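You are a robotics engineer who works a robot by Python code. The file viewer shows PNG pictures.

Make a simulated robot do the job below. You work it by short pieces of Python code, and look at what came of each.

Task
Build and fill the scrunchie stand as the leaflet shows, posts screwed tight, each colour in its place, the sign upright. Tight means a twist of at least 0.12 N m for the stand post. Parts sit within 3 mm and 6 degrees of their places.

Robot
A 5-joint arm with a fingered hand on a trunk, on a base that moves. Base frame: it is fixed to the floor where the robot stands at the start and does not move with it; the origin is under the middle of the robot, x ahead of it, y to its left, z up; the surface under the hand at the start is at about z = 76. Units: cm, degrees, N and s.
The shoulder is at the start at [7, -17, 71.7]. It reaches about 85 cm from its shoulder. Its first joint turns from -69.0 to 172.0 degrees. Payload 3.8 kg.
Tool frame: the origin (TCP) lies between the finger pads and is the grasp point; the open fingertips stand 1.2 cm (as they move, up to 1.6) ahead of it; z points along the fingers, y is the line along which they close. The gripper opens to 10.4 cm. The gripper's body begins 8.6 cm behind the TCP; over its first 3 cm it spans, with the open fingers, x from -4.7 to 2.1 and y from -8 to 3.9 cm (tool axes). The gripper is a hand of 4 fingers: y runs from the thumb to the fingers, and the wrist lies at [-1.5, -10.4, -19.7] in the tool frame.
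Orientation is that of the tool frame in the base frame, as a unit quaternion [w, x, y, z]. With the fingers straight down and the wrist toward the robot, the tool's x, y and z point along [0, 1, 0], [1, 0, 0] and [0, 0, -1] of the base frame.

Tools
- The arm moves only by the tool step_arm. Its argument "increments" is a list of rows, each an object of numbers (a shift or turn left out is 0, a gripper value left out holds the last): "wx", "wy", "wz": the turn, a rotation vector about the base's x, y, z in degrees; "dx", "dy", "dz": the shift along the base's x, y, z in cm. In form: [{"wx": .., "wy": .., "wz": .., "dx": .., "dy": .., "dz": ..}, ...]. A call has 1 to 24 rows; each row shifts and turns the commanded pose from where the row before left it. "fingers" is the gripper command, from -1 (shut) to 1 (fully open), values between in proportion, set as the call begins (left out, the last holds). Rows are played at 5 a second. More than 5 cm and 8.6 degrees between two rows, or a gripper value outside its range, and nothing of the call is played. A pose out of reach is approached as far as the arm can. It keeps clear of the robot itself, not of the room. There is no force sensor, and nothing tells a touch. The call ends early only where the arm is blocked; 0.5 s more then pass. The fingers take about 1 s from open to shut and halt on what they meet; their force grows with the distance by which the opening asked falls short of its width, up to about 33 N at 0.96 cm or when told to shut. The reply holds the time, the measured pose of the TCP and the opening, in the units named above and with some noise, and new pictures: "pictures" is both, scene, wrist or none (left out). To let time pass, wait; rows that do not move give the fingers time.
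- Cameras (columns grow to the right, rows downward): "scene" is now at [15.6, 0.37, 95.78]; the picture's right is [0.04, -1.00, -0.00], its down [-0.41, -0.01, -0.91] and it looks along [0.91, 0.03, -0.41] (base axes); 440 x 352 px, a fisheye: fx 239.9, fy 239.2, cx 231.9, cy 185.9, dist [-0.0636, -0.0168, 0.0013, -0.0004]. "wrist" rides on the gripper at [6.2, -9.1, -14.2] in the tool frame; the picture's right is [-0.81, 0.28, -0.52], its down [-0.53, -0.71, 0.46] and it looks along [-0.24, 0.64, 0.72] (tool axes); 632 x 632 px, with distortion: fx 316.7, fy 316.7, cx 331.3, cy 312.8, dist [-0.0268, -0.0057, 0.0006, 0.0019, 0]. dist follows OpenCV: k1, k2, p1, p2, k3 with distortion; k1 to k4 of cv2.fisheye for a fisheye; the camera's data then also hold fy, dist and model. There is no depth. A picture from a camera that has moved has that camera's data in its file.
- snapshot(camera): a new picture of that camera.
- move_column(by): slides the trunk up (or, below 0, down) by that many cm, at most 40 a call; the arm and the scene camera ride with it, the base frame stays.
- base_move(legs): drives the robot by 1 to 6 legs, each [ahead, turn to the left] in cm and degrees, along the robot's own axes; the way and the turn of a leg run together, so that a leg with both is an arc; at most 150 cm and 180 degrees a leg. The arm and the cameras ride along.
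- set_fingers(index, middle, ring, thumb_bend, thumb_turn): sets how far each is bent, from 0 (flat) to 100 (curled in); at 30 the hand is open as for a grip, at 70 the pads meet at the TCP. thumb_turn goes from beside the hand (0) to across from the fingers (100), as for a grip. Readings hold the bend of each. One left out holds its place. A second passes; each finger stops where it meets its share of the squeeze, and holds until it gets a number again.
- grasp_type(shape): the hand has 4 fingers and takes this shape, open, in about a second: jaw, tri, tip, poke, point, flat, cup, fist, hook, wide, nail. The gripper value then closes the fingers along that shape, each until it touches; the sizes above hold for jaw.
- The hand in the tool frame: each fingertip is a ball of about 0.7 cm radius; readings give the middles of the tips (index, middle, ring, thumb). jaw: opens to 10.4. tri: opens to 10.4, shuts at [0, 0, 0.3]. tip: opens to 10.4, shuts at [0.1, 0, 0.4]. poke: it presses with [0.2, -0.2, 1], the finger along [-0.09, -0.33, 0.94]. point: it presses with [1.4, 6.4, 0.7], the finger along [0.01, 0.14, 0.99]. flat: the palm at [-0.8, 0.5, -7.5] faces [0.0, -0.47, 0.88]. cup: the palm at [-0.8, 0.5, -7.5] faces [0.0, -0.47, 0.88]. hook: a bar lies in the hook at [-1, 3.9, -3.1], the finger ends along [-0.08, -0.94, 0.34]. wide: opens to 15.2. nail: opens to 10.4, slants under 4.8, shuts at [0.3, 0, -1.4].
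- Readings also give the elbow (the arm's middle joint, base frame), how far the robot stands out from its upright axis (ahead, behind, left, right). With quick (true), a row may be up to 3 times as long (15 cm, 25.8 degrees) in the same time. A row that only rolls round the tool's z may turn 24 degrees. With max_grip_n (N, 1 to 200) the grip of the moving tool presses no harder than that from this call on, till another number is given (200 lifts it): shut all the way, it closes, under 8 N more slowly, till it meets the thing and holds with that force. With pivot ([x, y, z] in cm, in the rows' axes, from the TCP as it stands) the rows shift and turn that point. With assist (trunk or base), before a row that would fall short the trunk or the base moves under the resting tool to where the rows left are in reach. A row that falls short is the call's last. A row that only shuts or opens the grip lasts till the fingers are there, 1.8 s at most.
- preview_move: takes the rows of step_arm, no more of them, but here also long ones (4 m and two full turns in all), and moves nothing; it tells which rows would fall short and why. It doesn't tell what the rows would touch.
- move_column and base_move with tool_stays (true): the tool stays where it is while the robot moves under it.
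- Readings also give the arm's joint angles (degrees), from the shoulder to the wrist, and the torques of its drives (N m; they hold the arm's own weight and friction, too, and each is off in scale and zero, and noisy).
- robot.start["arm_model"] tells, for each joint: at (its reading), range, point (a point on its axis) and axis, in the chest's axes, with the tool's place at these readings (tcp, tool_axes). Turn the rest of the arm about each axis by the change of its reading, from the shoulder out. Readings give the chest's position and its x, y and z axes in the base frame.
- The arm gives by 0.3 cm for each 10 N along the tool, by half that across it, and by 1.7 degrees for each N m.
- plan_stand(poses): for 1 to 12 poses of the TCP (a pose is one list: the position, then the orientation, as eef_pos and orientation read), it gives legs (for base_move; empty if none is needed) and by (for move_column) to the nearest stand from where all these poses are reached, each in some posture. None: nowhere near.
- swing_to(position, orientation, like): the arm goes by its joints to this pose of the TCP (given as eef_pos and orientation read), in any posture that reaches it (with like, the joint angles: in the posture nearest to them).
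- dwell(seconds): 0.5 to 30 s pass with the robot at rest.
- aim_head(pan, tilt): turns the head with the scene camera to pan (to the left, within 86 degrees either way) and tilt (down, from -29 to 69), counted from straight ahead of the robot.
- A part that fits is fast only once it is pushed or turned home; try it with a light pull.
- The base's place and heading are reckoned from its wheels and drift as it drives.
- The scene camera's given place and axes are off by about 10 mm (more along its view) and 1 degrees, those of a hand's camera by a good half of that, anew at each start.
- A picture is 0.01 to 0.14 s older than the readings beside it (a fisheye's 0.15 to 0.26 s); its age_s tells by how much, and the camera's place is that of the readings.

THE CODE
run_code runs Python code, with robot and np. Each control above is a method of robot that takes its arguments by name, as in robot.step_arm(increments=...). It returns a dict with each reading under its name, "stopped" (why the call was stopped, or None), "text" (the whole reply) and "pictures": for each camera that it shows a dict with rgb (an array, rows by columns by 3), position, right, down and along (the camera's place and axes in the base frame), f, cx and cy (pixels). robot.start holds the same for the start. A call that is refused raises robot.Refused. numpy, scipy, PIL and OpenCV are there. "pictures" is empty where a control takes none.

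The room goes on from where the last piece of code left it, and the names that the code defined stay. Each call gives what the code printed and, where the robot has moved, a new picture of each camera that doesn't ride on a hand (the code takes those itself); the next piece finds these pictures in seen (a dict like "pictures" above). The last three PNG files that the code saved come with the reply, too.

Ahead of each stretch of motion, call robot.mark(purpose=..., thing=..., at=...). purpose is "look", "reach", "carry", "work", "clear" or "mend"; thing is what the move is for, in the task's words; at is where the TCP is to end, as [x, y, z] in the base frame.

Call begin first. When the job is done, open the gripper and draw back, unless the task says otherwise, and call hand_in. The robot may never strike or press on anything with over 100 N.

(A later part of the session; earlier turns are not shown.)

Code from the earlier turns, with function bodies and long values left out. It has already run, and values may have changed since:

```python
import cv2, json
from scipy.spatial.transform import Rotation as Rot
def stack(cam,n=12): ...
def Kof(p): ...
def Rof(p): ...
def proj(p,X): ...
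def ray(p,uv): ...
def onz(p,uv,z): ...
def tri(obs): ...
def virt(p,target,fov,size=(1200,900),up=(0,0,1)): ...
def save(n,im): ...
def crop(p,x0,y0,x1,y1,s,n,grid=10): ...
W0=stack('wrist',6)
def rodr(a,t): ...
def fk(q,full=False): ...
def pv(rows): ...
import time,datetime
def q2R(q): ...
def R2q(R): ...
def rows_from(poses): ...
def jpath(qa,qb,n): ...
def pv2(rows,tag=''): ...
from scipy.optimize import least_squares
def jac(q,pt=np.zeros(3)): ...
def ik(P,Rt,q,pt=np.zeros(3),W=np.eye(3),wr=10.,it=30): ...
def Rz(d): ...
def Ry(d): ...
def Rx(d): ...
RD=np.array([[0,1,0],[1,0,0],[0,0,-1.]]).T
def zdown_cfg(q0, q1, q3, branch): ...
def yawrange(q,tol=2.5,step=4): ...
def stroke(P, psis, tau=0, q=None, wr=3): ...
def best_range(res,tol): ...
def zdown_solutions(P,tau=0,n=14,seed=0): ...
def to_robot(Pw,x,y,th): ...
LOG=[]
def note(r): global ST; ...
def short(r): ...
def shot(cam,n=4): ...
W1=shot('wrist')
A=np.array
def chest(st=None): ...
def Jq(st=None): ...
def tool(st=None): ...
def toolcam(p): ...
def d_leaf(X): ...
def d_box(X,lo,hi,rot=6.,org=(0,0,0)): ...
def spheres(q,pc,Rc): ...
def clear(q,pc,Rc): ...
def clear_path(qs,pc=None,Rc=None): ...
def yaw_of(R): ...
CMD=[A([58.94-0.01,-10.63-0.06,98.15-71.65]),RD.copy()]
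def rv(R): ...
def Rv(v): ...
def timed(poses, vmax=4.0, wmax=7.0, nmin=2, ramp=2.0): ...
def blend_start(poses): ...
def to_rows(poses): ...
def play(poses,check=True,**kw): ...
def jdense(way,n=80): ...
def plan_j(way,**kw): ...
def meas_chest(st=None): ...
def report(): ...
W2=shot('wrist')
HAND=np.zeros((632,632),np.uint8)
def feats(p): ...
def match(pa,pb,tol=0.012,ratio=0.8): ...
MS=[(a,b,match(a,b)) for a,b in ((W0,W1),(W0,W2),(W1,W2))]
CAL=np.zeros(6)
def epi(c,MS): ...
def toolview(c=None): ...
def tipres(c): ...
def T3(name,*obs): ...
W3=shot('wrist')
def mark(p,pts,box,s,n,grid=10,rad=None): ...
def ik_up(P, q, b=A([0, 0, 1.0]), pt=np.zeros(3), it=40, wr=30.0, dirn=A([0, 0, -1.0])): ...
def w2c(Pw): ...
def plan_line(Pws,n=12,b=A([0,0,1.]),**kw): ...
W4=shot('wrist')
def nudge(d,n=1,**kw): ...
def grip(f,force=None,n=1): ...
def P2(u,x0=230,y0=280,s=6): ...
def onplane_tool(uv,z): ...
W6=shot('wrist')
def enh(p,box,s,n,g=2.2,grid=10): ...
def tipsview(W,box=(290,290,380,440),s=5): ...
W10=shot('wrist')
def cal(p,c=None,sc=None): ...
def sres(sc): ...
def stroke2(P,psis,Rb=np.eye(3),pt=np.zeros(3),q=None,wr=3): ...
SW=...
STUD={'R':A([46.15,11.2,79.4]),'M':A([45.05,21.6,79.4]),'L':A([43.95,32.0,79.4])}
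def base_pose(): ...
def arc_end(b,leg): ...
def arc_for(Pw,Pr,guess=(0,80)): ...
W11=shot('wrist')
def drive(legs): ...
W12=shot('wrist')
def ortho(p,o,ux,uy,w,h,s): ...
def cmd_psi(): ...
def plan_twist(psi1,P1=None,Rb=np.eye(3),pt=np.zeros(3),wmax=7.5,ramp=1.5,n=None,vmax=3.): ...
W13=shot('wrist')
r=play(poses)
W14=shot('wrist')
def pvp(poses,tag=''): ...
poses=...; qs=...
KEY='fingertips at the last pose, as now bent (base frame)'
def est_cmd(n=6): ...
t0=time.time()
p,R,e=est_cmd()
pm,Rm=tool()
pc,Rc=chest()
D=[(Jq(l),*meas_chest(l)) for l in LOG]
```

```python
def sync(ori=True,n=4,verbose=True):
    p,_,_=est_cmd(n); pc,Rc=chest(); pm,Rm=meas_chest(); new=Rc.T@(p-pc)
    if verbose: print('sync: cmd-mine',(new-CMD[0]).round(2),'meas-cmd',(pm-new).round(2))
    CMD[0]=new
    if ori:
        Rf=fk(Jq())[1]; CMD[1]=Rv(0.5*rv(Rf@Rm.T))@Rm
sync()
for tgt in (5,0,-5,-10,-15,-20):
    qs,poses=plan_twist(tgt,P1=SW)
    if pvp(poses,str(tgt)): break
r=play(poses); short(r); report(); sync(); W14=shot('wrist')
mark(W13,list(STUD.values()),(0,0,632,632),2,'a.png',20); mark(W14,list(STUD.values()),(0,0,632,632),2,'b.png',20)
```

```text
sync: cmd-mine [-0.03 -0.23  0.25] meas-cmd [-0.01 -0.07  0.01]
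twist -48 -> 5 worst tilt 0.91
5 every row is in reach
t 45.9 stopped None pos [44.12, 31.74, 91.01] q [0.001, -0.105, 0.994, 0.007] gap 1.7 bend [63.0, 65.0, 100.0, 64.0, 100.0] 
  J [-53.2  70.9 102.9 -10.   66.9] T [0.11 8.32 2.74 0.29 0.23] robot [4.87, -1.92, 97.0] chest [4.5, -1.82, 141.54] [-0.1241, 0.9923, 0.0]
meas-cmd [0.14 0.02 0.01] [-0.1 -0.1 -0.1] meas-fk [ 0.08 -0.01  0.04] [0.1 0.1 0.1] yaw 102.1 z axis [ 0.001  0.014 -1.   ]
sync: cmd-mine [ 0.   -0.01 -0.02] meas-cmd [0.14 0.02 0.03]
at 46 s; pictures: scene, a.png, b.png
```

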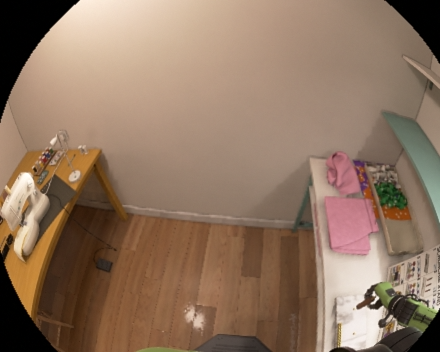

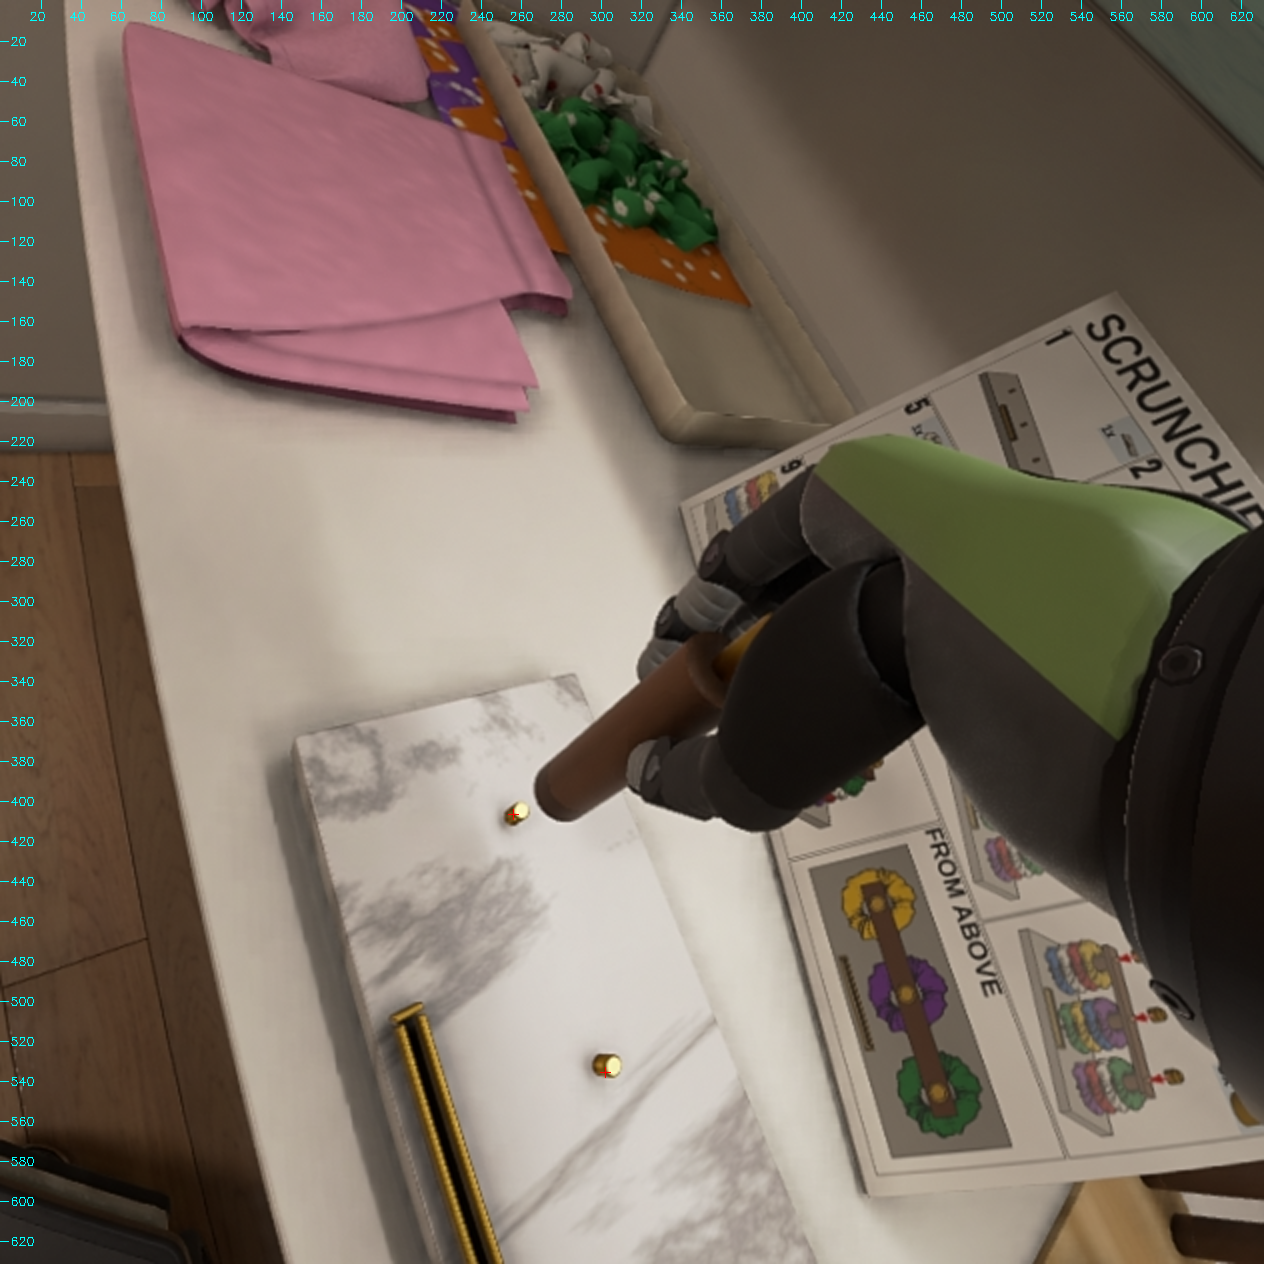

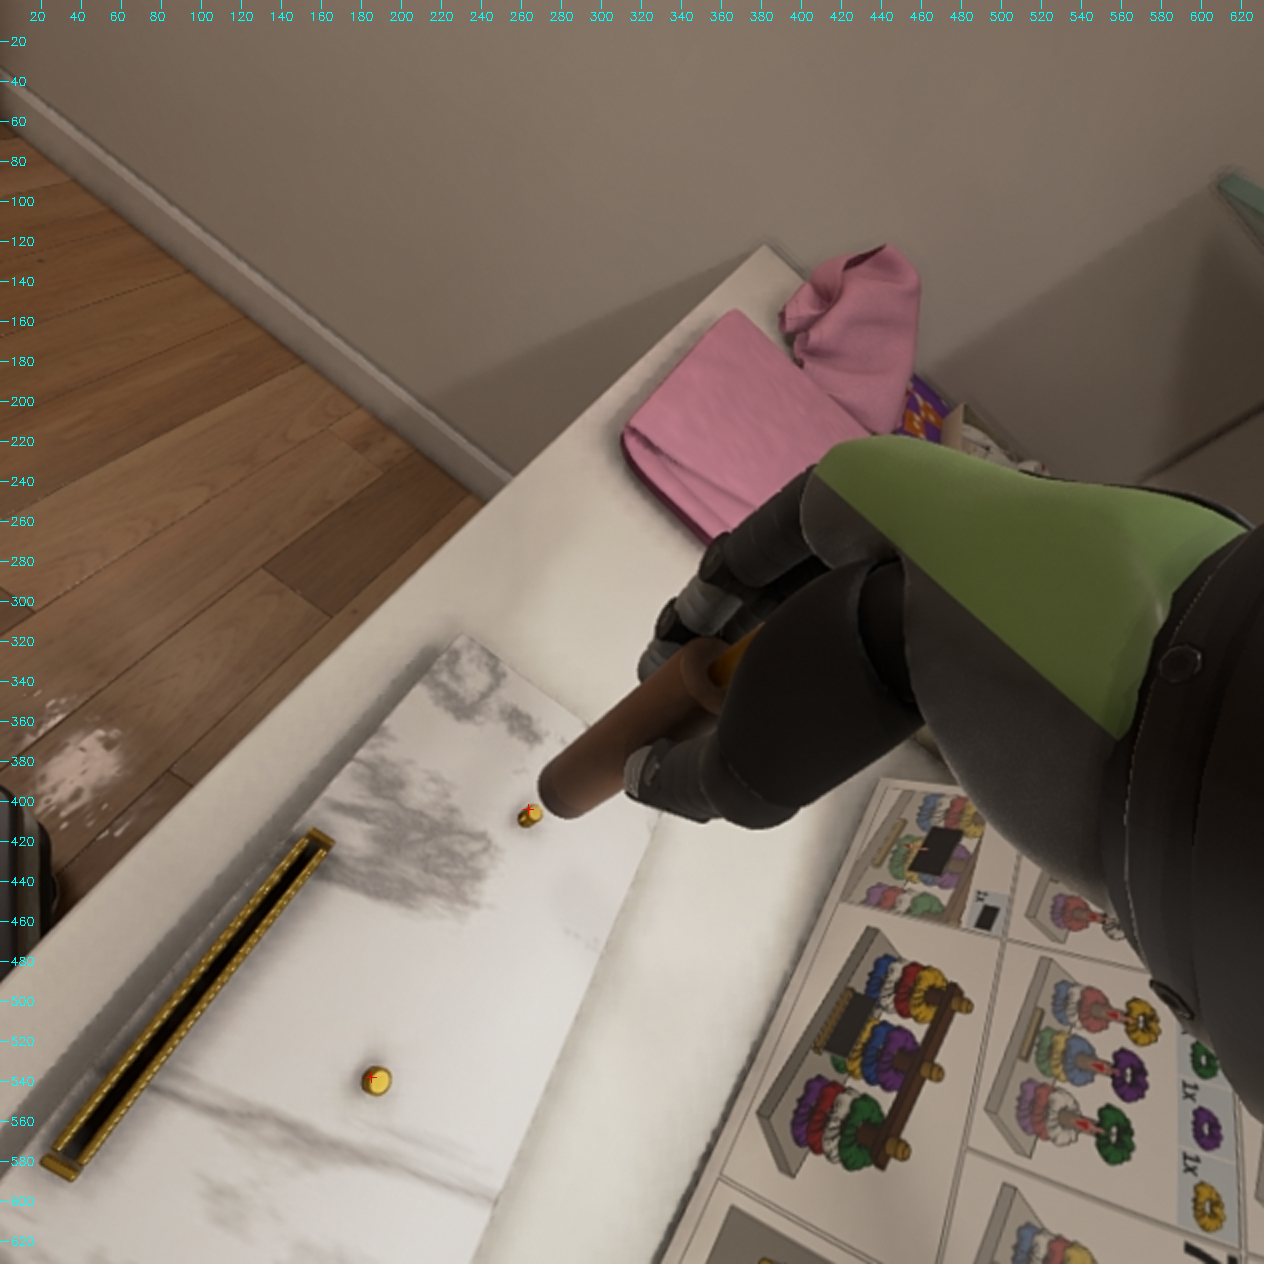

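```python
cv2.fillPoly(HAND,[A([[330,300],[260,385],[275,415],[330,420],[400,420]])],255)
def match2(a,b,**k):
    feats(a);feats(b); return match(cal(a),cal(b),**k)
M2=[(a,b,match2(a,b,tol=0.01)) for a,b in ((W12,W13),(W13,W14),(W12,W14),(W3,W4),(W4,W6),(W3,W6),(W10,W11))]
print([len(m[2]) for m in M2])
MALL=[m for m in MS+M2 if len(m[2])>8]
VIEWS=[W0,W1,W2,W3,W4,W6,W10,W11,W12,W13,W14]
def pert(p,d):
    q=dict(p); R=Rv(np.radians(d[:3]))@Rof(p); q['right'],q['down'],q['along']=R.T; q['position']=p['position']+d[3:]; return q
def ba_res(x):
    c=x[:6]; d=x[6:].reshape(-1,6); V={id(p):pert(cal(p,c),d[i]) for i,p in enumerate(VIEWS)}; r=[]
    for a,b,m in MALL:
        a_,b_=V[id(a)],V[id(b)]; ra,rb=ray(a_,m[:,:2]),ray(b_,m[:,2:]); t=b_['position']-a_['position']; t=t/np.linalg.norm(t)
        na=np.cross(ra,t); nb=np.cross(rb,t); e=316*(na*rb).sum(1)/np.sqrt((na**2).sum(1)+(nb**2).sum(1))/0.35
        r.append(np.sign(e)*np.sqrt(np.log1p(e*e))*0.7)
    return np.r_[np.concatenate(r),tipres(c)/1.5,c[:3]/0.6,c[3:]/0.7,(d[:,:3]/0.07).ravel(),(d[:,3:]/0.05).ravel()]
s=least_squares(ba_res,np.r_[CAL,np.zeros(6*len(VIEWS))]); C=np.linalg.inv(s.jac.T@s.jac)
print(CAL.round(2),'->',s.x[:6].round(2),np.sqrt(np.diag(C))[:6].round(2),tipres(s.x[:6]).round(1)); print(s.x[6:].reshape(-1,6).round(2))
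CALN=s.x[:6].copy()
save('a.png',np.hstack([crop(W,240,370,310,425,8,'t.png') for W in (W12,W13,W14)]))
save('b.png',np.hstack([crop(W,x-20,y-20,x+20,y+20,10,'t.png') for W,x,y in ((W12,355,442),(W12,432,469),(W13,303,532),(W14,188,540))]))
```

```text
[253, 123, 341, 173, 83, 228, 18]
[ 0.1  -0.37 -0.3   0.06 -0.92 -0.38] -> [ 0.06 -0.23 -0.06  0.01 -0.86 -0.31] [0.05 0.04 0.12 0.07 0.15 0.18] [ 0.6 -1.1 -0.4 -1.5 -1.1  0.  -0.3 -0.3 -0.7  0.5]
[[-0.   -0.01 -0.01 -0.    0.01 -0.05]
 [-0.04  0.   -0.01  0.01 -0.03  0.  ]
 [ 0.01  0.02  0.02 -0.    0.01  0.05]
 [-0.01  0.05 -0.02  0.   -0.05  0.  ]
 [ 0.01 -0.01 -0.05  0.02  0.03 -0.  ]
 [-0.01 -0.02  0.07 -0.02  0.01  0.  ]
 [ 0.02 -0.    0.    0.    0.   -0.  ]
 [-0.02 -0.01  0.   -0.   -0.    0.  ]
 [ 0.   -0.08  0.03 -0.05  0.04  0.04]
 [-0.09  0.09 -0.04  0.07 -0.07  0.01]
 [ 0.06 -0.02 -0.01 -0.02  0.03 -0.06]]
at 46 s; pictures: a.png, t.png, b.png
```

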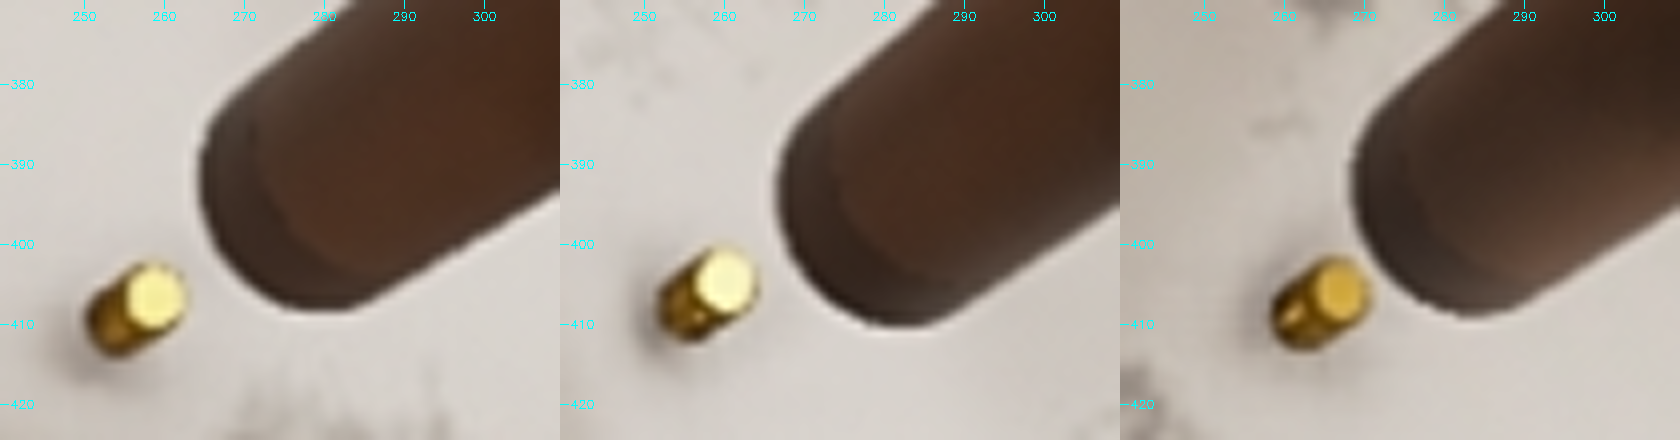

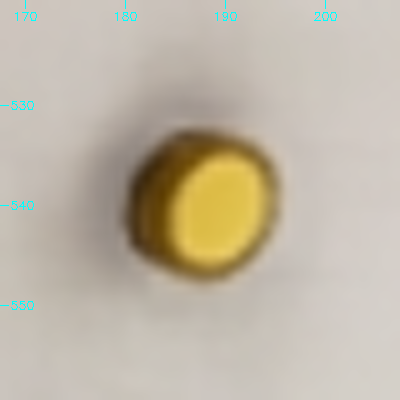

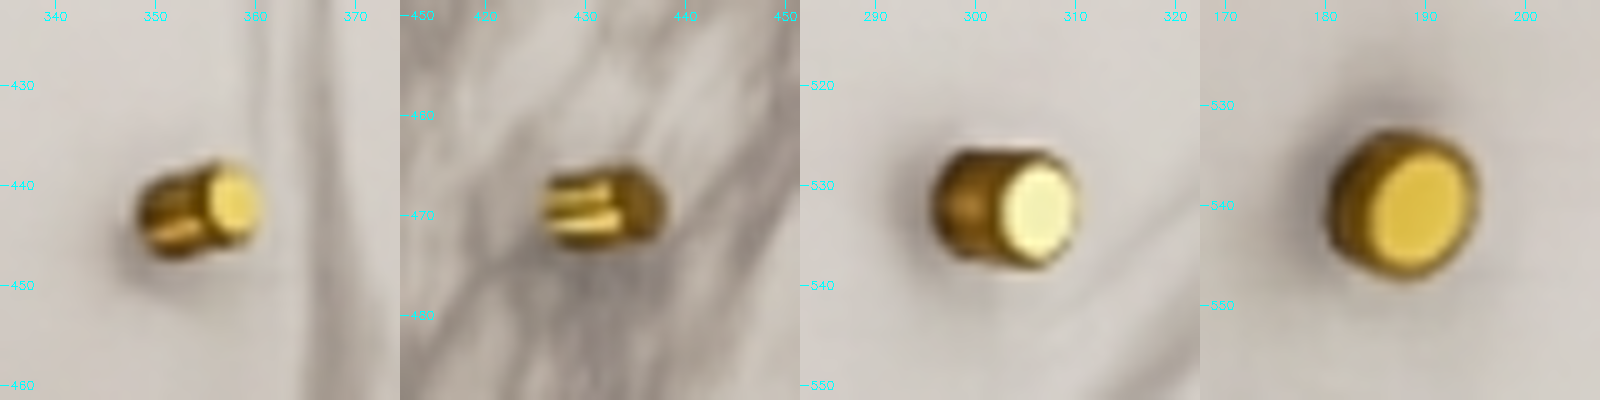

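```python
CAL=CALN; TV=toolview()
STUD['L']=T3('L',(W12,(258.8,406.4)),(W13,(260,404.5)),(W14,(267,405.7)))
STUD['M']=T3('M',(W12,(357.7,441.8)),(W13,(306.3,532.6)),(W14,(189.3,540.3)))
print(onz(cal(W12),[435.7,469],STUD['M'][2]))
T3('Lfoot',(W12,(254,410)),(W13,(255.5,408)),(W14,(262.5,409.3)))
SH=[T3('sh1',(W0,(267.6,200.4)),(W1,(197,333.6)),(W2,(220.8,296.2))),T3('sh2',(W0,(299.2,220.8)),(W1,(217,343)),(W2,(264.3,324))),T3('sh3',(W0,(329.3,239.5)),(W1,(236,351.5)),(W2,(305.3,350)))]
BBL=T3('boardBL',(W0,(225.8,229)),(W1,(179.8,337)),(W2,(181.3,310.2)))
from scipy.ndimage import map_coordinates, gaussian_filter
def samp(img,uv): return np.stack([map_coordinates(img[...,c],[uv[...,1],uv[...,0]],order=1,mode='nearest') for c in range(img.shape[2])],-1)
def find_edges(img,U,N,w=4.,sign=0,minmag=4):
    s=np.arange(-w,w+.01,.25); P=U[:,None]+s[None,:,None]*N[:,None]; v=samp(img,P)
    g=(v[:,4:]-v[:,:-4]); mag=np.linalg.norm(g,axis=2)/1.73
    if sign: mag=mag*(np.sign(g.sum(2))==sign)
    ss=s[2:-2]; i=np.clip(mag.argmax(1),2,len(ss)-3); idx=i[:,None]+np.arange(-2,3); mm=np.take_along_axis(mag,idx,1)
    ww=np.maximum(mm-mm.min(1,keepdims=True),1e-6); off=(ss[idx]*ww).sum(1)/ww.sum(1)
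    return U+off[:,None]*N,mag.max(1)>minmag
def cyl_outline(cam,top,bot,rad,fr=(0.02,0.42,0.62)):
    ax=(top-bot); L=np.linalg.norm(ax); ax=ax/L; v=cam['position']-bot; v=v-ax*(v@ax); d=np.linalg.norm(v); e1=v/d; e2=np.cross(ax,e1)
    a0=np.arccos(rad/d); pts=[];tan=[];cen=[]
    for a in np.linspace(-a0,a0,25): pts.append(bot+rad*(np.cos(a)*e1+np.sin(a)*e2)); tan.append(-np.sin(a)*e1+np.cos(a)*e2); cen.append(bot)
    for sg,f1 in ((1,fr[1]),(-1,fr[2])):
        for f in np.linspace(fr[0],f1,14): pts.append(bot+ax*L*f+rad*(np.cos(a0)*e1+sg*np.sin(a0)*e2)); tan.append(ax); cen.append(bot+ax*L*f)
    pts=A(pts); U=proj(cam,pts); T_=proj(cam,pts+0.01*A(tan))-U; N=np.c_[T_[:,1],-T_[:,0]]; N/=np.linalg.norm(N,axis=1,keepdims=True)
    N*=np.sign(((U-proj(cam,A(cen)))*N).sum(1))[:,None]; return U,N
RP=1.15; LP=10.5
def fit_post(W,zb=7.6,x0=(0,0,0.1,0.2),show=None,freeR=False):
    # bottom centre (x,y) at tool z=zb; axis (x,y) at the fingertips' height
    img=gaussian_filter(W['rgbf'],(0.5,0.5,0)); x=np.r_[x0,RP]; ft=A(W['st']['fingertips'])
    def geo(x):
        bot=A([x[0],x[1],zb]); mid=A([x[2],x[3],0.3]); ax=(mid-bot)/np.linalg.norm(mid-bot); return bot+ax*LP,bot
    for w in (7,4,2.5,2):
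        U,N=cyl_outline(TV,*geo(x),x[4],FR); E,ok=find_edges(img,U,N,w,sign=1)
        def res(y):
            U2,N2=cyl_outline(TV,*geo(y),y[4],FR)
            along=(y[2]-x0[2])*-0.54+(y[3]-x0[3])*0.84
            return np.r_[((E-U2)*N2).sum(1)[ok]/0.4,along/0.05,(y[4]-RP)/(1 if freeR else 0.002)]
        s=least_squares(res,x,loss='cauchy'); x=s.x
    top,bot=geo(x); b=(bot-top)/LP
    print('post bottom',bot.round(2),'at tips',x[2:4].round(2),'r',x[4].round(3),'tilt x,y deg',np.degrees(b[:2]).round(1),'res',np.median(np.abs(s.fun[:-2])).round(2),ok.sum())
    if show:
        c=crop(W,245,305,385,430,7,show); U,N=cyl_outline(TV,top,bot,x[4],FR)
        ring=[top+x[4]*(np.cos(a)*A([1,0,0])+np.sin(a)*A([0,1,0])) for a in np.linspace(0,6.28,40)]
        for u in np.vstack([U,proj(TV,ring)]): cv2.circle(c,(int((u[0]-245+.5)*7),int((u[1]-305+.5)*7)),1,(0,255,0),-1)
        save(show,c)
    return bot,b
FR=(0.02,0.3,0.6)
for W in (W12,W13): fit_post(W,freeR=True)
bot,b=fit_post(W14,show='a.png',freeR=True)
```

```text
L [44.13 31.93 79.97] [[-0.7, -0.1], [0.6, 1.4], [0.4, -0.8]]
M [45.2  21.73 79.87] [[-0.4, -0.4], [0.3, 1.2], [0.3, -0.8]]
[[46.18389165 11.53861344 79.8699056 ]]
Lfoot [44.15 31.92 78.8 ] [[-0.5, -0.7], [0.5, 1.2], [-0.1, -0.8]]
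sh1 [81.07 -0.25 87.15] [[-0.4, -0.0], [0.6, 0.3], [-0.7, -0.9]]
sh2 [81.49 -4.73 87.15] [[-0.1, -0.1], [0.2, 0.1], [-0.3, -0.2]]
sh3 [81.95 -9.17 87.21] [[-0.3, -0.2], [0.2, 0.3], [-0.0, -0.3]]
boardBL [83.18  3.33 76.69] [[-0.1, -0.0], [-0.0, 0.1], [0.2, -0.1]]
post bottom [ 0.28 -0.06  7.6 ] at tips [0.16 0.24] r 1.174 tilt x,y deg [ 0.9 -2.4] res 0.26 53
post bottom [ 0.06 -0.1   7.6 ] at tips [0.18 0.25] r 1.176 tilt x,y deg [-1.  -2.8] res 0.16 53
post bottom [-0.04  0.07  7.6 ] at tips [0.14 0.22] r 1.175 tilt x,y deg [-1.4 -1.2] res 0.23 53
at 46 s; pictures: a.png
```

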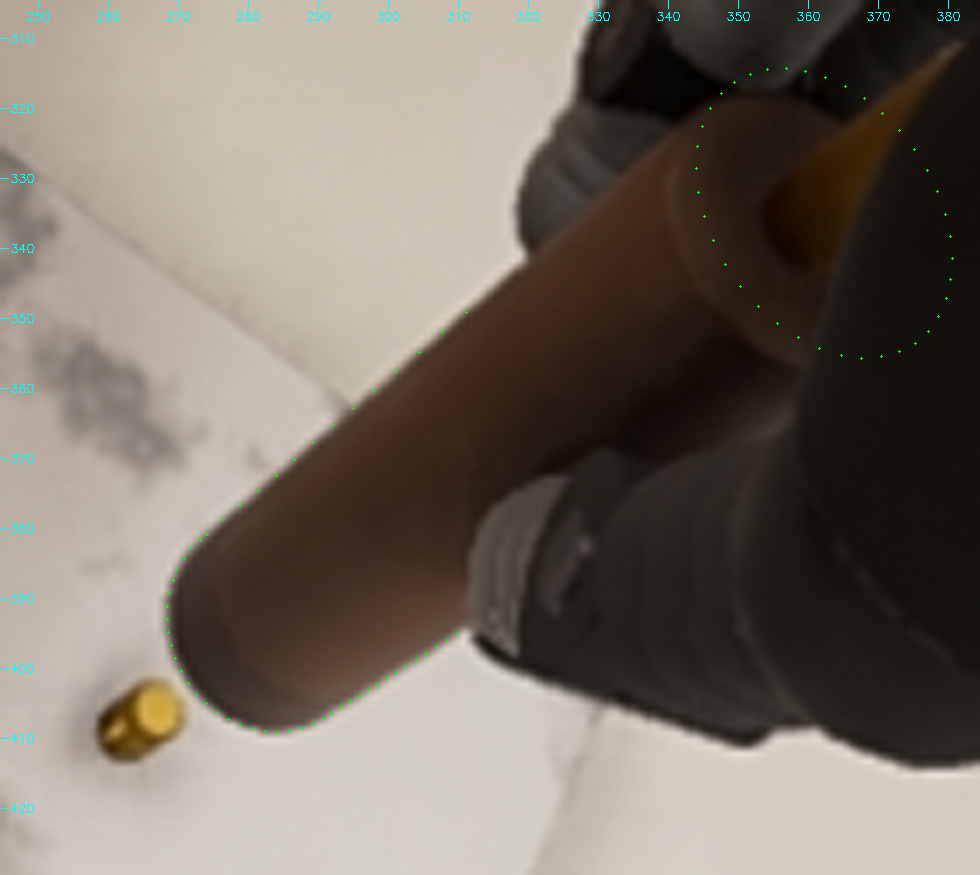

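```python
save('a.png',np.vstack([np.hstack([crop(W,int(u[0])-12,int(u[1])-12,int(u[0])+12,int(u[1])+12,12,'t.png',5) for u in us]) for W,us in ((W6,[(214,486),(278,516),(337,544)]),(W10,[(214,481),(275,510),(333,538)]),(W2,[(291,422),(368,463),(436,499)]))]))
enh(W14,(325,305,385,370),12,'b.png',grid=5)
```

```text
at 46 s; pictures: t.png, a.png, b.png
```

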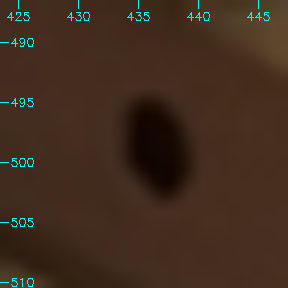

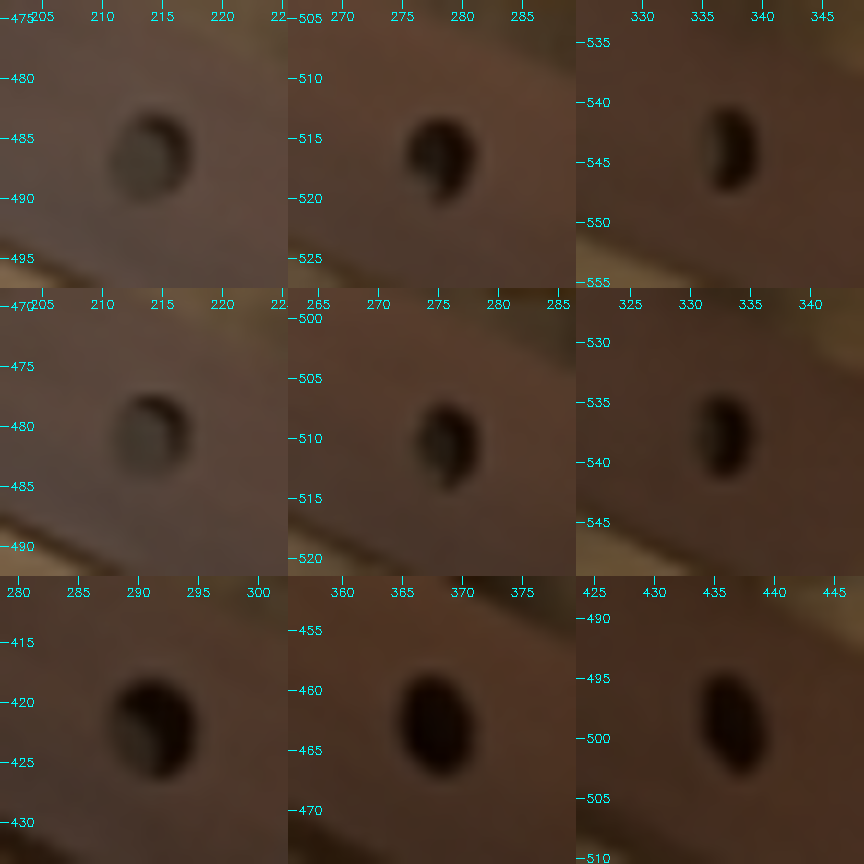

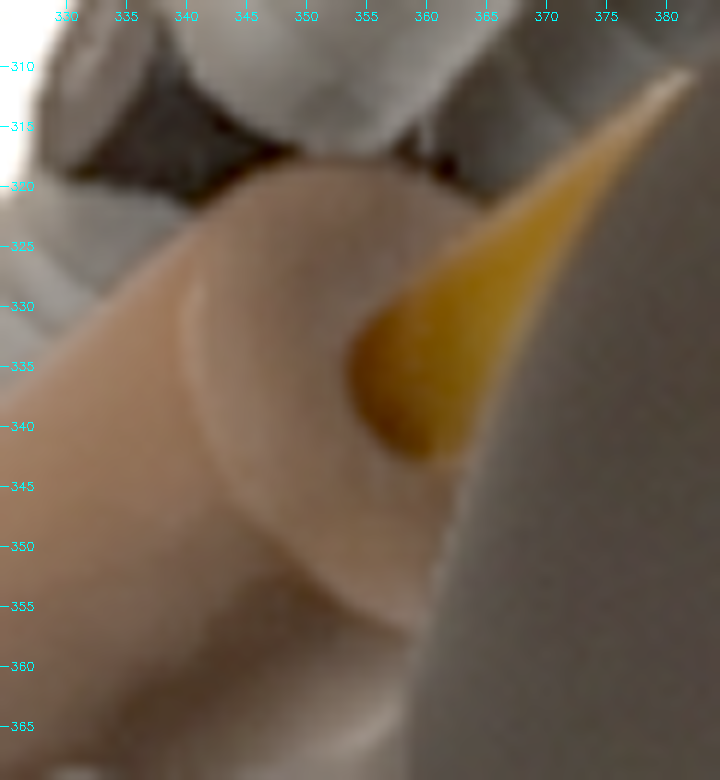

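```python
TR_={'h1':[(W0,(318.3,305.6)),(W1,(237,383)),(W2,(291.2,422.3)),(W6,(214,486.5)),(W10,(214,480.7))],
'h2':[(W1,(276.2,399.3)),(W2,(367.8,462))  ,(W6,(278.2,516.8)),(W10,(275.7,510.6))],
'h3':[(W1,(313.2,414)),(W2,(436.5,498.7)),(W6,(337.1,544)),(W10,(332.8,537.8))],
'L':[(W12,(258.8,406.4)),(W13,(260,404.5)),(W14,(267,405.7))],'M':[(W12,(357.7,441.8)),(W13,(306.3,532.6)),(W14,(189.3,540.3))]}
TR_['h2'][1]=(W2,(367.8,461.9))
def tri0(obs):
    Am=np.zeros((3,3)); b=np.zeros(3)
    for p,uv in obs:
        d=ray(p,uv)[0]; M=np.eye(3)-np.outer(d,d); Am+=M; b+=M@p['position']
    return np.linalg.solve(Am,b)
BASE2=[W3,W4,W6,W10,W11]
def ba_res2(x,out=False):
    c=x[:6]; d=x[6:6+6*len(VIEWS)].reshape(-1,6).copy(); sh=x[-2:]
    V={}
    for i,p in enumerate(VIEWS):
        dd=d[i].copy()
        if any(p is w for w in BASE2): dd[3:5]+=sh
        V[id(p)]=pert(cal(p,c),dd)
    r=[]; X={}
    for k,v in TR_.items():
        ob=[(V[id(p)],A(u,float)) for p,u in v]; X[k]=tri0(ob)
        for p,u in ob: r.append((proj(p,X[k])[0]-u)/0.4)
    sp=np.linalg.norm(X['h1']-X['h3'])/2; sm=np.linalg.norm(X['L']-X['M'])
    if out: return X,sp,sm,V
    return np.r_[ba_res(x[:-2]),np.concatenate(r),(sp-sm)/0.03,(X['L'][2]-X['M'][2])/0.05,sh/0.4]
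s2=least_squares(ba_res2,np.r_[CAL,np.zeros(6*len(VIEWS)+2)]); C=np.linalg.inv(s2.jac.T@s2.jac)
X,sp,sm,V=ba_res2(s2.x,True); print(s2.x[:6].round(2),np.sqrt(np.diag(C))[:6].round(2),s2.x[-2:].round(2),tipres(s2.x[:6]).round(1)); print({k:v.round(2) for k,v in X.items()},sp,sm); print(s2.x[6:-2].reshape(-1,6)[-3:].round(2))
```

```text
[ 0.06 -0.23 -0.08  0.12 -1.06 -0.56] [0.05 0.04 0.12 0.04 0.06 0.09] [-0.11  0.1 ] [ 0.7 -0.4 -0.6 -1.  -0.9  0.3  0.2 -0.6 -0.6 -0.2]
{'h1': array([ 79.27, -13.79,  78.27]), 'h2': array([ 80.28, -24.18,  79.  ]), 'h3': array([ 81.27, -34.57,  79.71]), 'L': array([44.15, 31.91, 79.66]), 'M': array([45.22, 21.5 , 79.63])} 10.465912427378216 10.458394002519245
[[-0.   -0.09  0.04 -0.04  0.05  0.05]
 [-0.09  0.09 -0.04  0.06 -0.07  0.01]
 [ 0.05 -0.02 -0.01 -0.03  0.02 -0.06]]
at 46 s; pictures: none, as the robot has not moved
```

```python
CAL=s2.x[:6].copy(); TV=toolview(); STUD['L']=X['L']; STUD['M']=X['M']; STUD['R']=2*X['M']-X['L']
RP=1.18; LP=10.45
def fit_post(W,shoulder=None,zb=7.8,x0=(0,0,0.1,0.1),show=None):
    img=gaussian_filter(W['rgbf'],(0.5,0.5,0)); x=np.r_[x0,zb]
    def geo(x):
        bot=A([x[0],x[1],x[4]]); mid=A([x[2],x[3],0.3]); ax=(mid-bot)/np.linalg.norm(mid-bot); return bot+ax*LP,bot
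    for w in (7,4,2.5,2):
        U,N=cyl_outline(TV,*geo(x),RP,FR); E,ok=find_edges(img,U,N,w,sign=1)
        def res(y):
            top,bot=geo(y); U2,N2=cyl_outline(TV,top,bot,RP,FR)
            along=(y[2]-x0[2])*-0.54+(y[3]-x0[3])*0.84
            ex=(proj(TV,top)[0]-shoulder)/0.5 if shoulder is not None else [(y[4]-zb)/0.01]
            return np.r_[((E-U2)*N2).sum(1)[ok]/0.4,along/0.05,ex]
        s=least_squares(res,x,loss='cauchy'); x=s.x
    top,bot=geo(x); b=(bot-top)/LP
    print('post bottom',bot.round(2),'at tips',x[2:4].round(2),'tilt x,y deg',np.degrees(b[:2]).round(1),'res',np.median(np.abs(s.fun[:-3])).round(2),ok.sum())
    if show:
        c=crop(W,245,305,385,430,7,show); U,N=cyl_outline(TV,top,bot,RP,FR)
        ring=[top+rr*(np.cos(a)*A([1,0,0])+np.sin(a)*A([0,1,0])) for a in np.linspace(0,6.28,40) for rr in (RP,0.4)]
        for u in np.vstack([U,proj(TV,ring)]): cv2.circle(c,(int((u[0]-245+.5)*7),int((u[1]-305+.5)*7)),1,(0,255,0),-1)
        save(show,c)
    return bot,b
bot,b=fit_post(W14,shoulder=A([359.2,336]))
p,R=tool(); print('foot',(p+R@bot).round(2),'stud',STUD['L'].round(2),'stud in chest',w2c(STUD['L']).round(2))
ps=list(np.linspace(-115,5,13)); Pxy=w2c(STUD['L'])[:2]
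for z in np.arange(-51.4,-49.7,0.2): print(round(z,1),round(max(r_[1] for r_ in stroke2(np.r_[Pxy,z],ps)),2),end=' | ')
r=grip(-1); short(r); print(r['fingertips'])
r=note(robot.move_column(by=-2.6)); short(r); sync()
W15=shot('wrist'); bot,b=fit_post(W15,zb=bot[2],show='a.png'); p,R=tool(); print('foot',(p+R@bot).round(2))
```

```text
post bottom [ 0.02 -0.05  7.57] at tips [0.23 0.06] tilt x,y deg [-1.6 -0.9] res 0.26 53
foot [44.12 31.8  83.44] stud [44.15 31.91 79.66] stud in chest [ 28.54 -43.55 -61.87]
-51.4 3.65 | -51.2 3.15 | -51.0 2.64 | -50.8 2.1 | -50.6 1.53 | -50.4 0.94 | -50.2 0.81 | -50.0 1.14 | -49.8 1.65 | t 46.8 stopped None pos [44.15, 31.73, 91.01] q [0.001, -0.105, 0.994, 0.007] gap 1.01 bend [60.0, 73.0, 100.0, 66.0, 100.0] 
  J [-53.3  70.9 102.9 -10.   67. ] T [0.58 7.89 3.05 0.22 0.21] robot [4.87, -1.92, 97.0] chest [4.51, -1.82, 141.54] [-0.124, 0.9923, 0.0]
[[1.93, 1.62, 0.42], [-1.13, 0.2, -0.19], [-2.51, -0.32, -6.51], [-0.35, -0.48, -0.11]]
t 47.8 stopped None pos [44.16, 31.59, 88.49] q [0.001, -0.105, 0.994, 0.007] gap 1.29 bend [57.0, 75.0, 100.0, 66.0, 98.0] 
  J [-53.3  71.  103.  -10.   67.1] T [0.51 7.34 2.9  0.19 0.18] robot [4.87, -1.92, 97.0] chest [4.6, -1.76, 138.99] [-0.124, 0.9923, 0.0001]
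sync: cmd-mine [ 0.04  0.15 -0.12] meas-cmd [-0.1  -0.02  0.16]
post bottom [-0.22 -0.4   7.57] at tips [0.12 0.11] tilt x,y deg [-2.7 -4. ] res 0.93 17
foot [44.47 31.35 80.92]
at 48 s; pictures: scene, a.png
```

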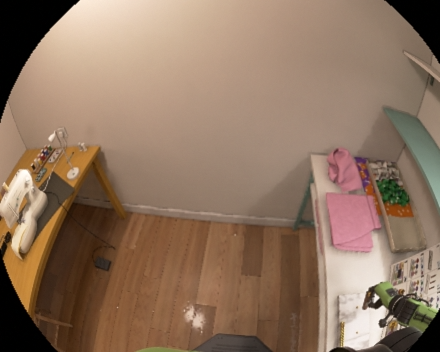

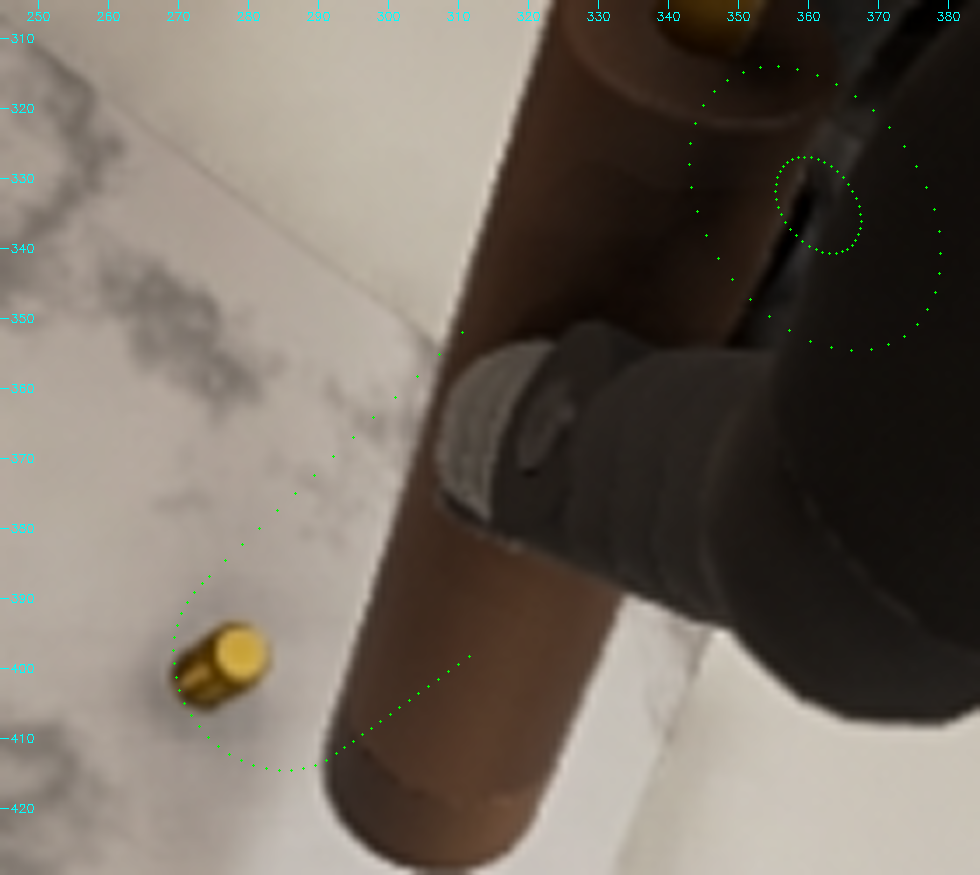

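```python
print(ST['fingertips'],ST['bend'])
enh(W15,(250,250,420,450),6,'a.png')
S4=shot('scene',8); crop(S4,340,260,440,352,8,'b.png')
```

```text
[[0.26, 2.23, 0.53], [-1.07, -0.33, -0.5], [-2.51, -0.32, -6.51], [0.72, -0.92, 0.15]] [57.0, 75.0, 100.0, 66.0, 98.0]
at 48 s; pictures: a.png, b.png
```

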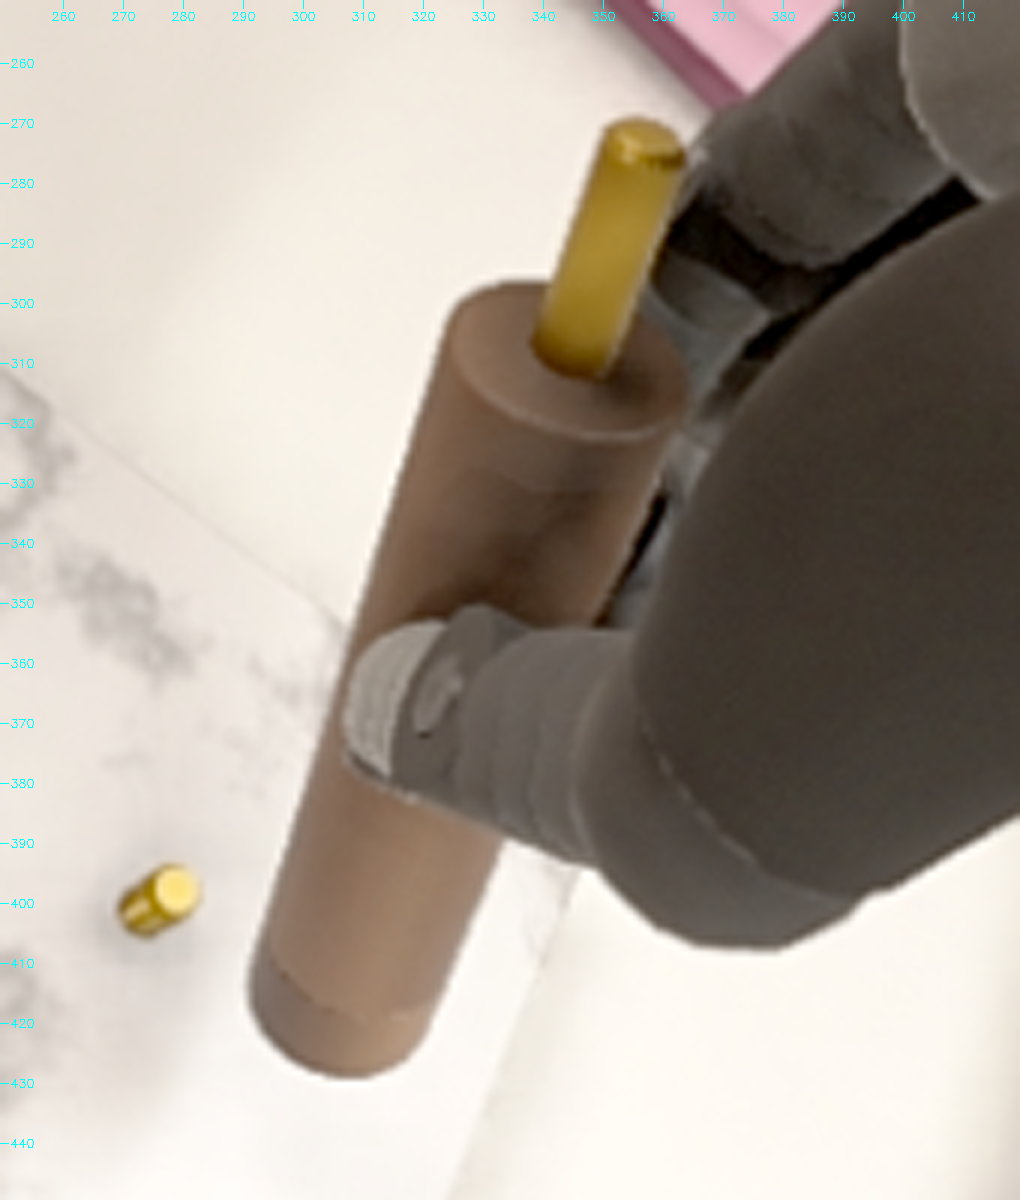

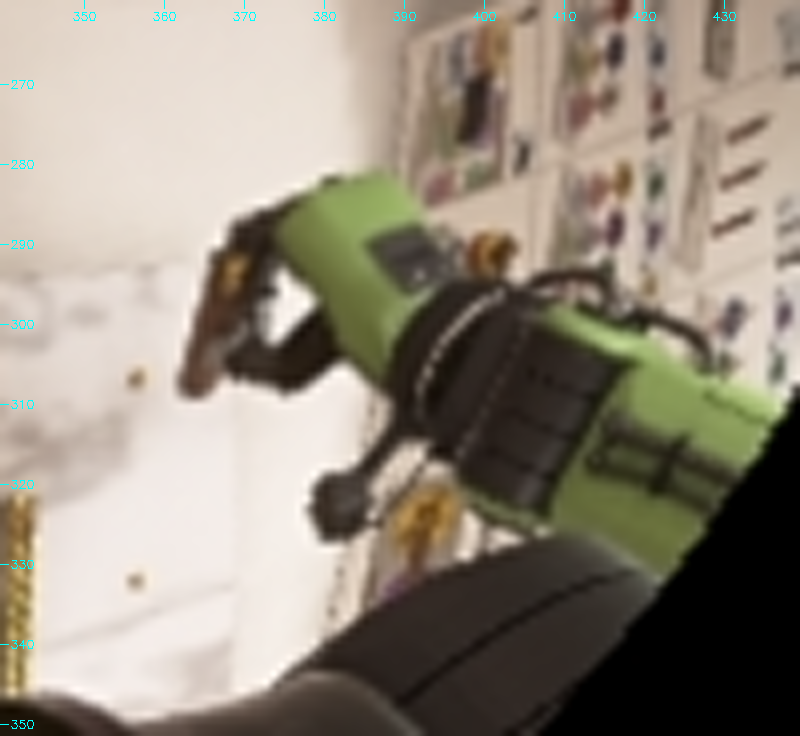

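```python
def circ(c,ax,rad,angs,e1):
    e1=e1-ax*(e1@ax); e1/=np.linalg.norm(e1); e2=np.cross(ax,e1); return A([c+rad*(np.cos(a)*e1+np.sin(a)*e2) for a in angs])
def post_model(cam,bot,ax):
    # ax: unit vector from the foot to the top. returns outline points and normals
    top=bot+ax*LP; v=cam['position']-bot; v=v-ax*(v@ax); d=np.linalg.norm(v); e1=v/d; e2=np.cross(ax,e1); a0=np.arccos(RP/d)
    pts=[];tan=[];cen=[];tag=[]
    def add(p,t,c,g): pts.append(p);tan.append(t);cen.append(c);tag.append(g)
    for a in np.linspace(-a0,a0,21): add(bot+RP*(np.cos(a)*e1+np.sin(a)*e2),-np.sin(a)*e1+np.cos(a)*e2,bot,0)
    for sg in (1,-1):
        for f in np.linspace(0.03,0.98,26): add(bot+ax*LP*f+RP*(np.cos(a0)*e1+sg*np.sin(a0)*e2),ax,bot+ax*LP*f,1 if sg>0 else 2)
    for a in np.linspace(a0,2*np.pi-a0,21): add(top+RP*(np.cos(a)*e1+np.sin(a)*e2),-np.sin(a)*e1+np.cos(a)*e2,top,3)
    pts=A(pts); U=proj(cam,pts); T_=proj(cam,pts+0.01*A(tan))-U; N=np.c_[T_[:,1],-T_[:,0]]; N/=np.linalg.norm(N,axis=1,keepdims=True)
    N*=np.sign(((U-proj(cam,A(cen)))*N).sum(1))[:,None]; return U,N,A(tag)
def sph(a,b): v=A([a,b,-1.]); return v/np.linalg.norm(v)
def fit_full(W,ubot,ush,upin=None,mask=None,show='a.png',box=(260,250,400,440),prior=None):
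    img=gaussian_filter(W['rgbf'],(0.5,0.5,0))
    def pr(x):
        bot=x[:3]; ax=sph(*x[3:5]); r=[(proj(TV,bot+ax*LP)[0]-ush)/0.5]
        if upin is not None: r.append((proj(TV,bot+ax*(LP+2.33))[0]-upin)/0.5)
        if prior is not None: r.append(prior(bot,ax))
        return np.concatenate(r)
    x=least_squares(lambda x:np.r_[pr(x),proj(TV,x[:3])[0]-ubot,(x[2]-7.4)/0.3],[0,0,7.5,0,0]).x
    for w in (4,2.5,2):
        U,N,tag=post_model(TV,x[:3],sph(*x[3:5])); E,ok=find_edges(img,U,N,w,sign=1,minmag=10)
        if mask is not None: ok&=mask(U,tag)
        def res(y):
            U2,N2,_=post_model(TV,y[:3],sph(*y[3:5])); return np.r_[((E-U2)*N2).sum(1)[ok]/0.4,pr(y)]
        s=least_squares(res,x,loss='cauchy'); x=s.x
    bot,ax=x[:3],sph(*x[3:5]); C=np.linalg.inv(s.jac.T@s.jac)
    print('bottom',bot.round(2),'axis up',ax.round(3),'tilt',np.degrees(np.arccos(-ax[2])).round(1),'at z=.3',(bot+ax*(0.3-bot[2])/ax[2]).round(2),'sd',np.sqrt(np.diag(C)).round(3),'res',np.median(np.abs(s.fun)).round(2),ok.sum(),pr(x).round(1))
    c=crop(W,*box,6,show); U,N,tag=post_model(TV,bot,ax)
    for u,o in zip(U,ok): cv2.circle(c,(int((u[0]-box[0]+.5)*6),int((u[1]-box[1]+.5)*6)),2,(0,255,0) if o else (255,0,0),-1)
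    for t in W['st']['fingertips']:
        u=proj(TV,t)[0]; d=np.linalg.norm(A(t)-TV['position']); cv2.circle(c,(int((u[0]-box[0]+.5)*6),int((u[1]-box[1]+.5)*6)),int(6*316*0.7/d),(0,128,255),1)
    save(show,c); return bot,ax
bot,ax=fit_full(W15,A([307,415]),A([344.3,308.3]),A([356.7,273]),mask=lambda U,t:(t==0)|((U[:,0]<325)&(U[:,1]<385))|((U[:,1]>392))|((t==3)&(U[:,0]<338)))
for t in ST['fingertips']:
    v=A(t)-bot; print(np.linalg.norm(v-ax*(v@ax)).round(2),(v@ax).round(2),(v-ax*(v@ax)).round(2))
p,R=tool(); print('foot',(p+R@bot).round(2),'axis',(R@ax).round(3))
c=crop(S4,340,260,440,352,8,'b.png')
for f in (0,LP,LP+2.33):
    u=proj(cal(S4),p+R@(bot+ax*f))[0]; cv2.circle(c,(int((u[0]-340+.5)*8),int((u[1]-260+.5)*8)),3,(0,255,0),-1)
for k in 'LM':
    u=proj(cal(S4),STUD[k])[0]; cv2.circle(c,(int((u[0]-340+.5)*8),int((u[1]-260+.5)*8)),3,(255,0,0),-1)
save('b.png',c)
```

```text
bottom [-2.1  -0.96  6.85] axis up [ 0.353  0.213 -0.911] tilt 24.3 at z=.3 [0.44 0.57 0.3 ] sd [0.04  0.032 0.098 0.002 0.011] res 0.28 61 [-0.1  2.4  0.5  2.8]
1.68 7.27 [-0.21  1.64  0.3 ]
1.93 7.19 [-1.51 -0.9  -0.8 ]
5.58 12.16 [-4.71 -1.95 -2.28]
1.52 7.11 [ 0.31 -1.47 -0.22]
foot [46.42 31.19 81.64] axis [-0.39   0.121  0.913]
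at 48 s; pictures: a.png, b.png
```

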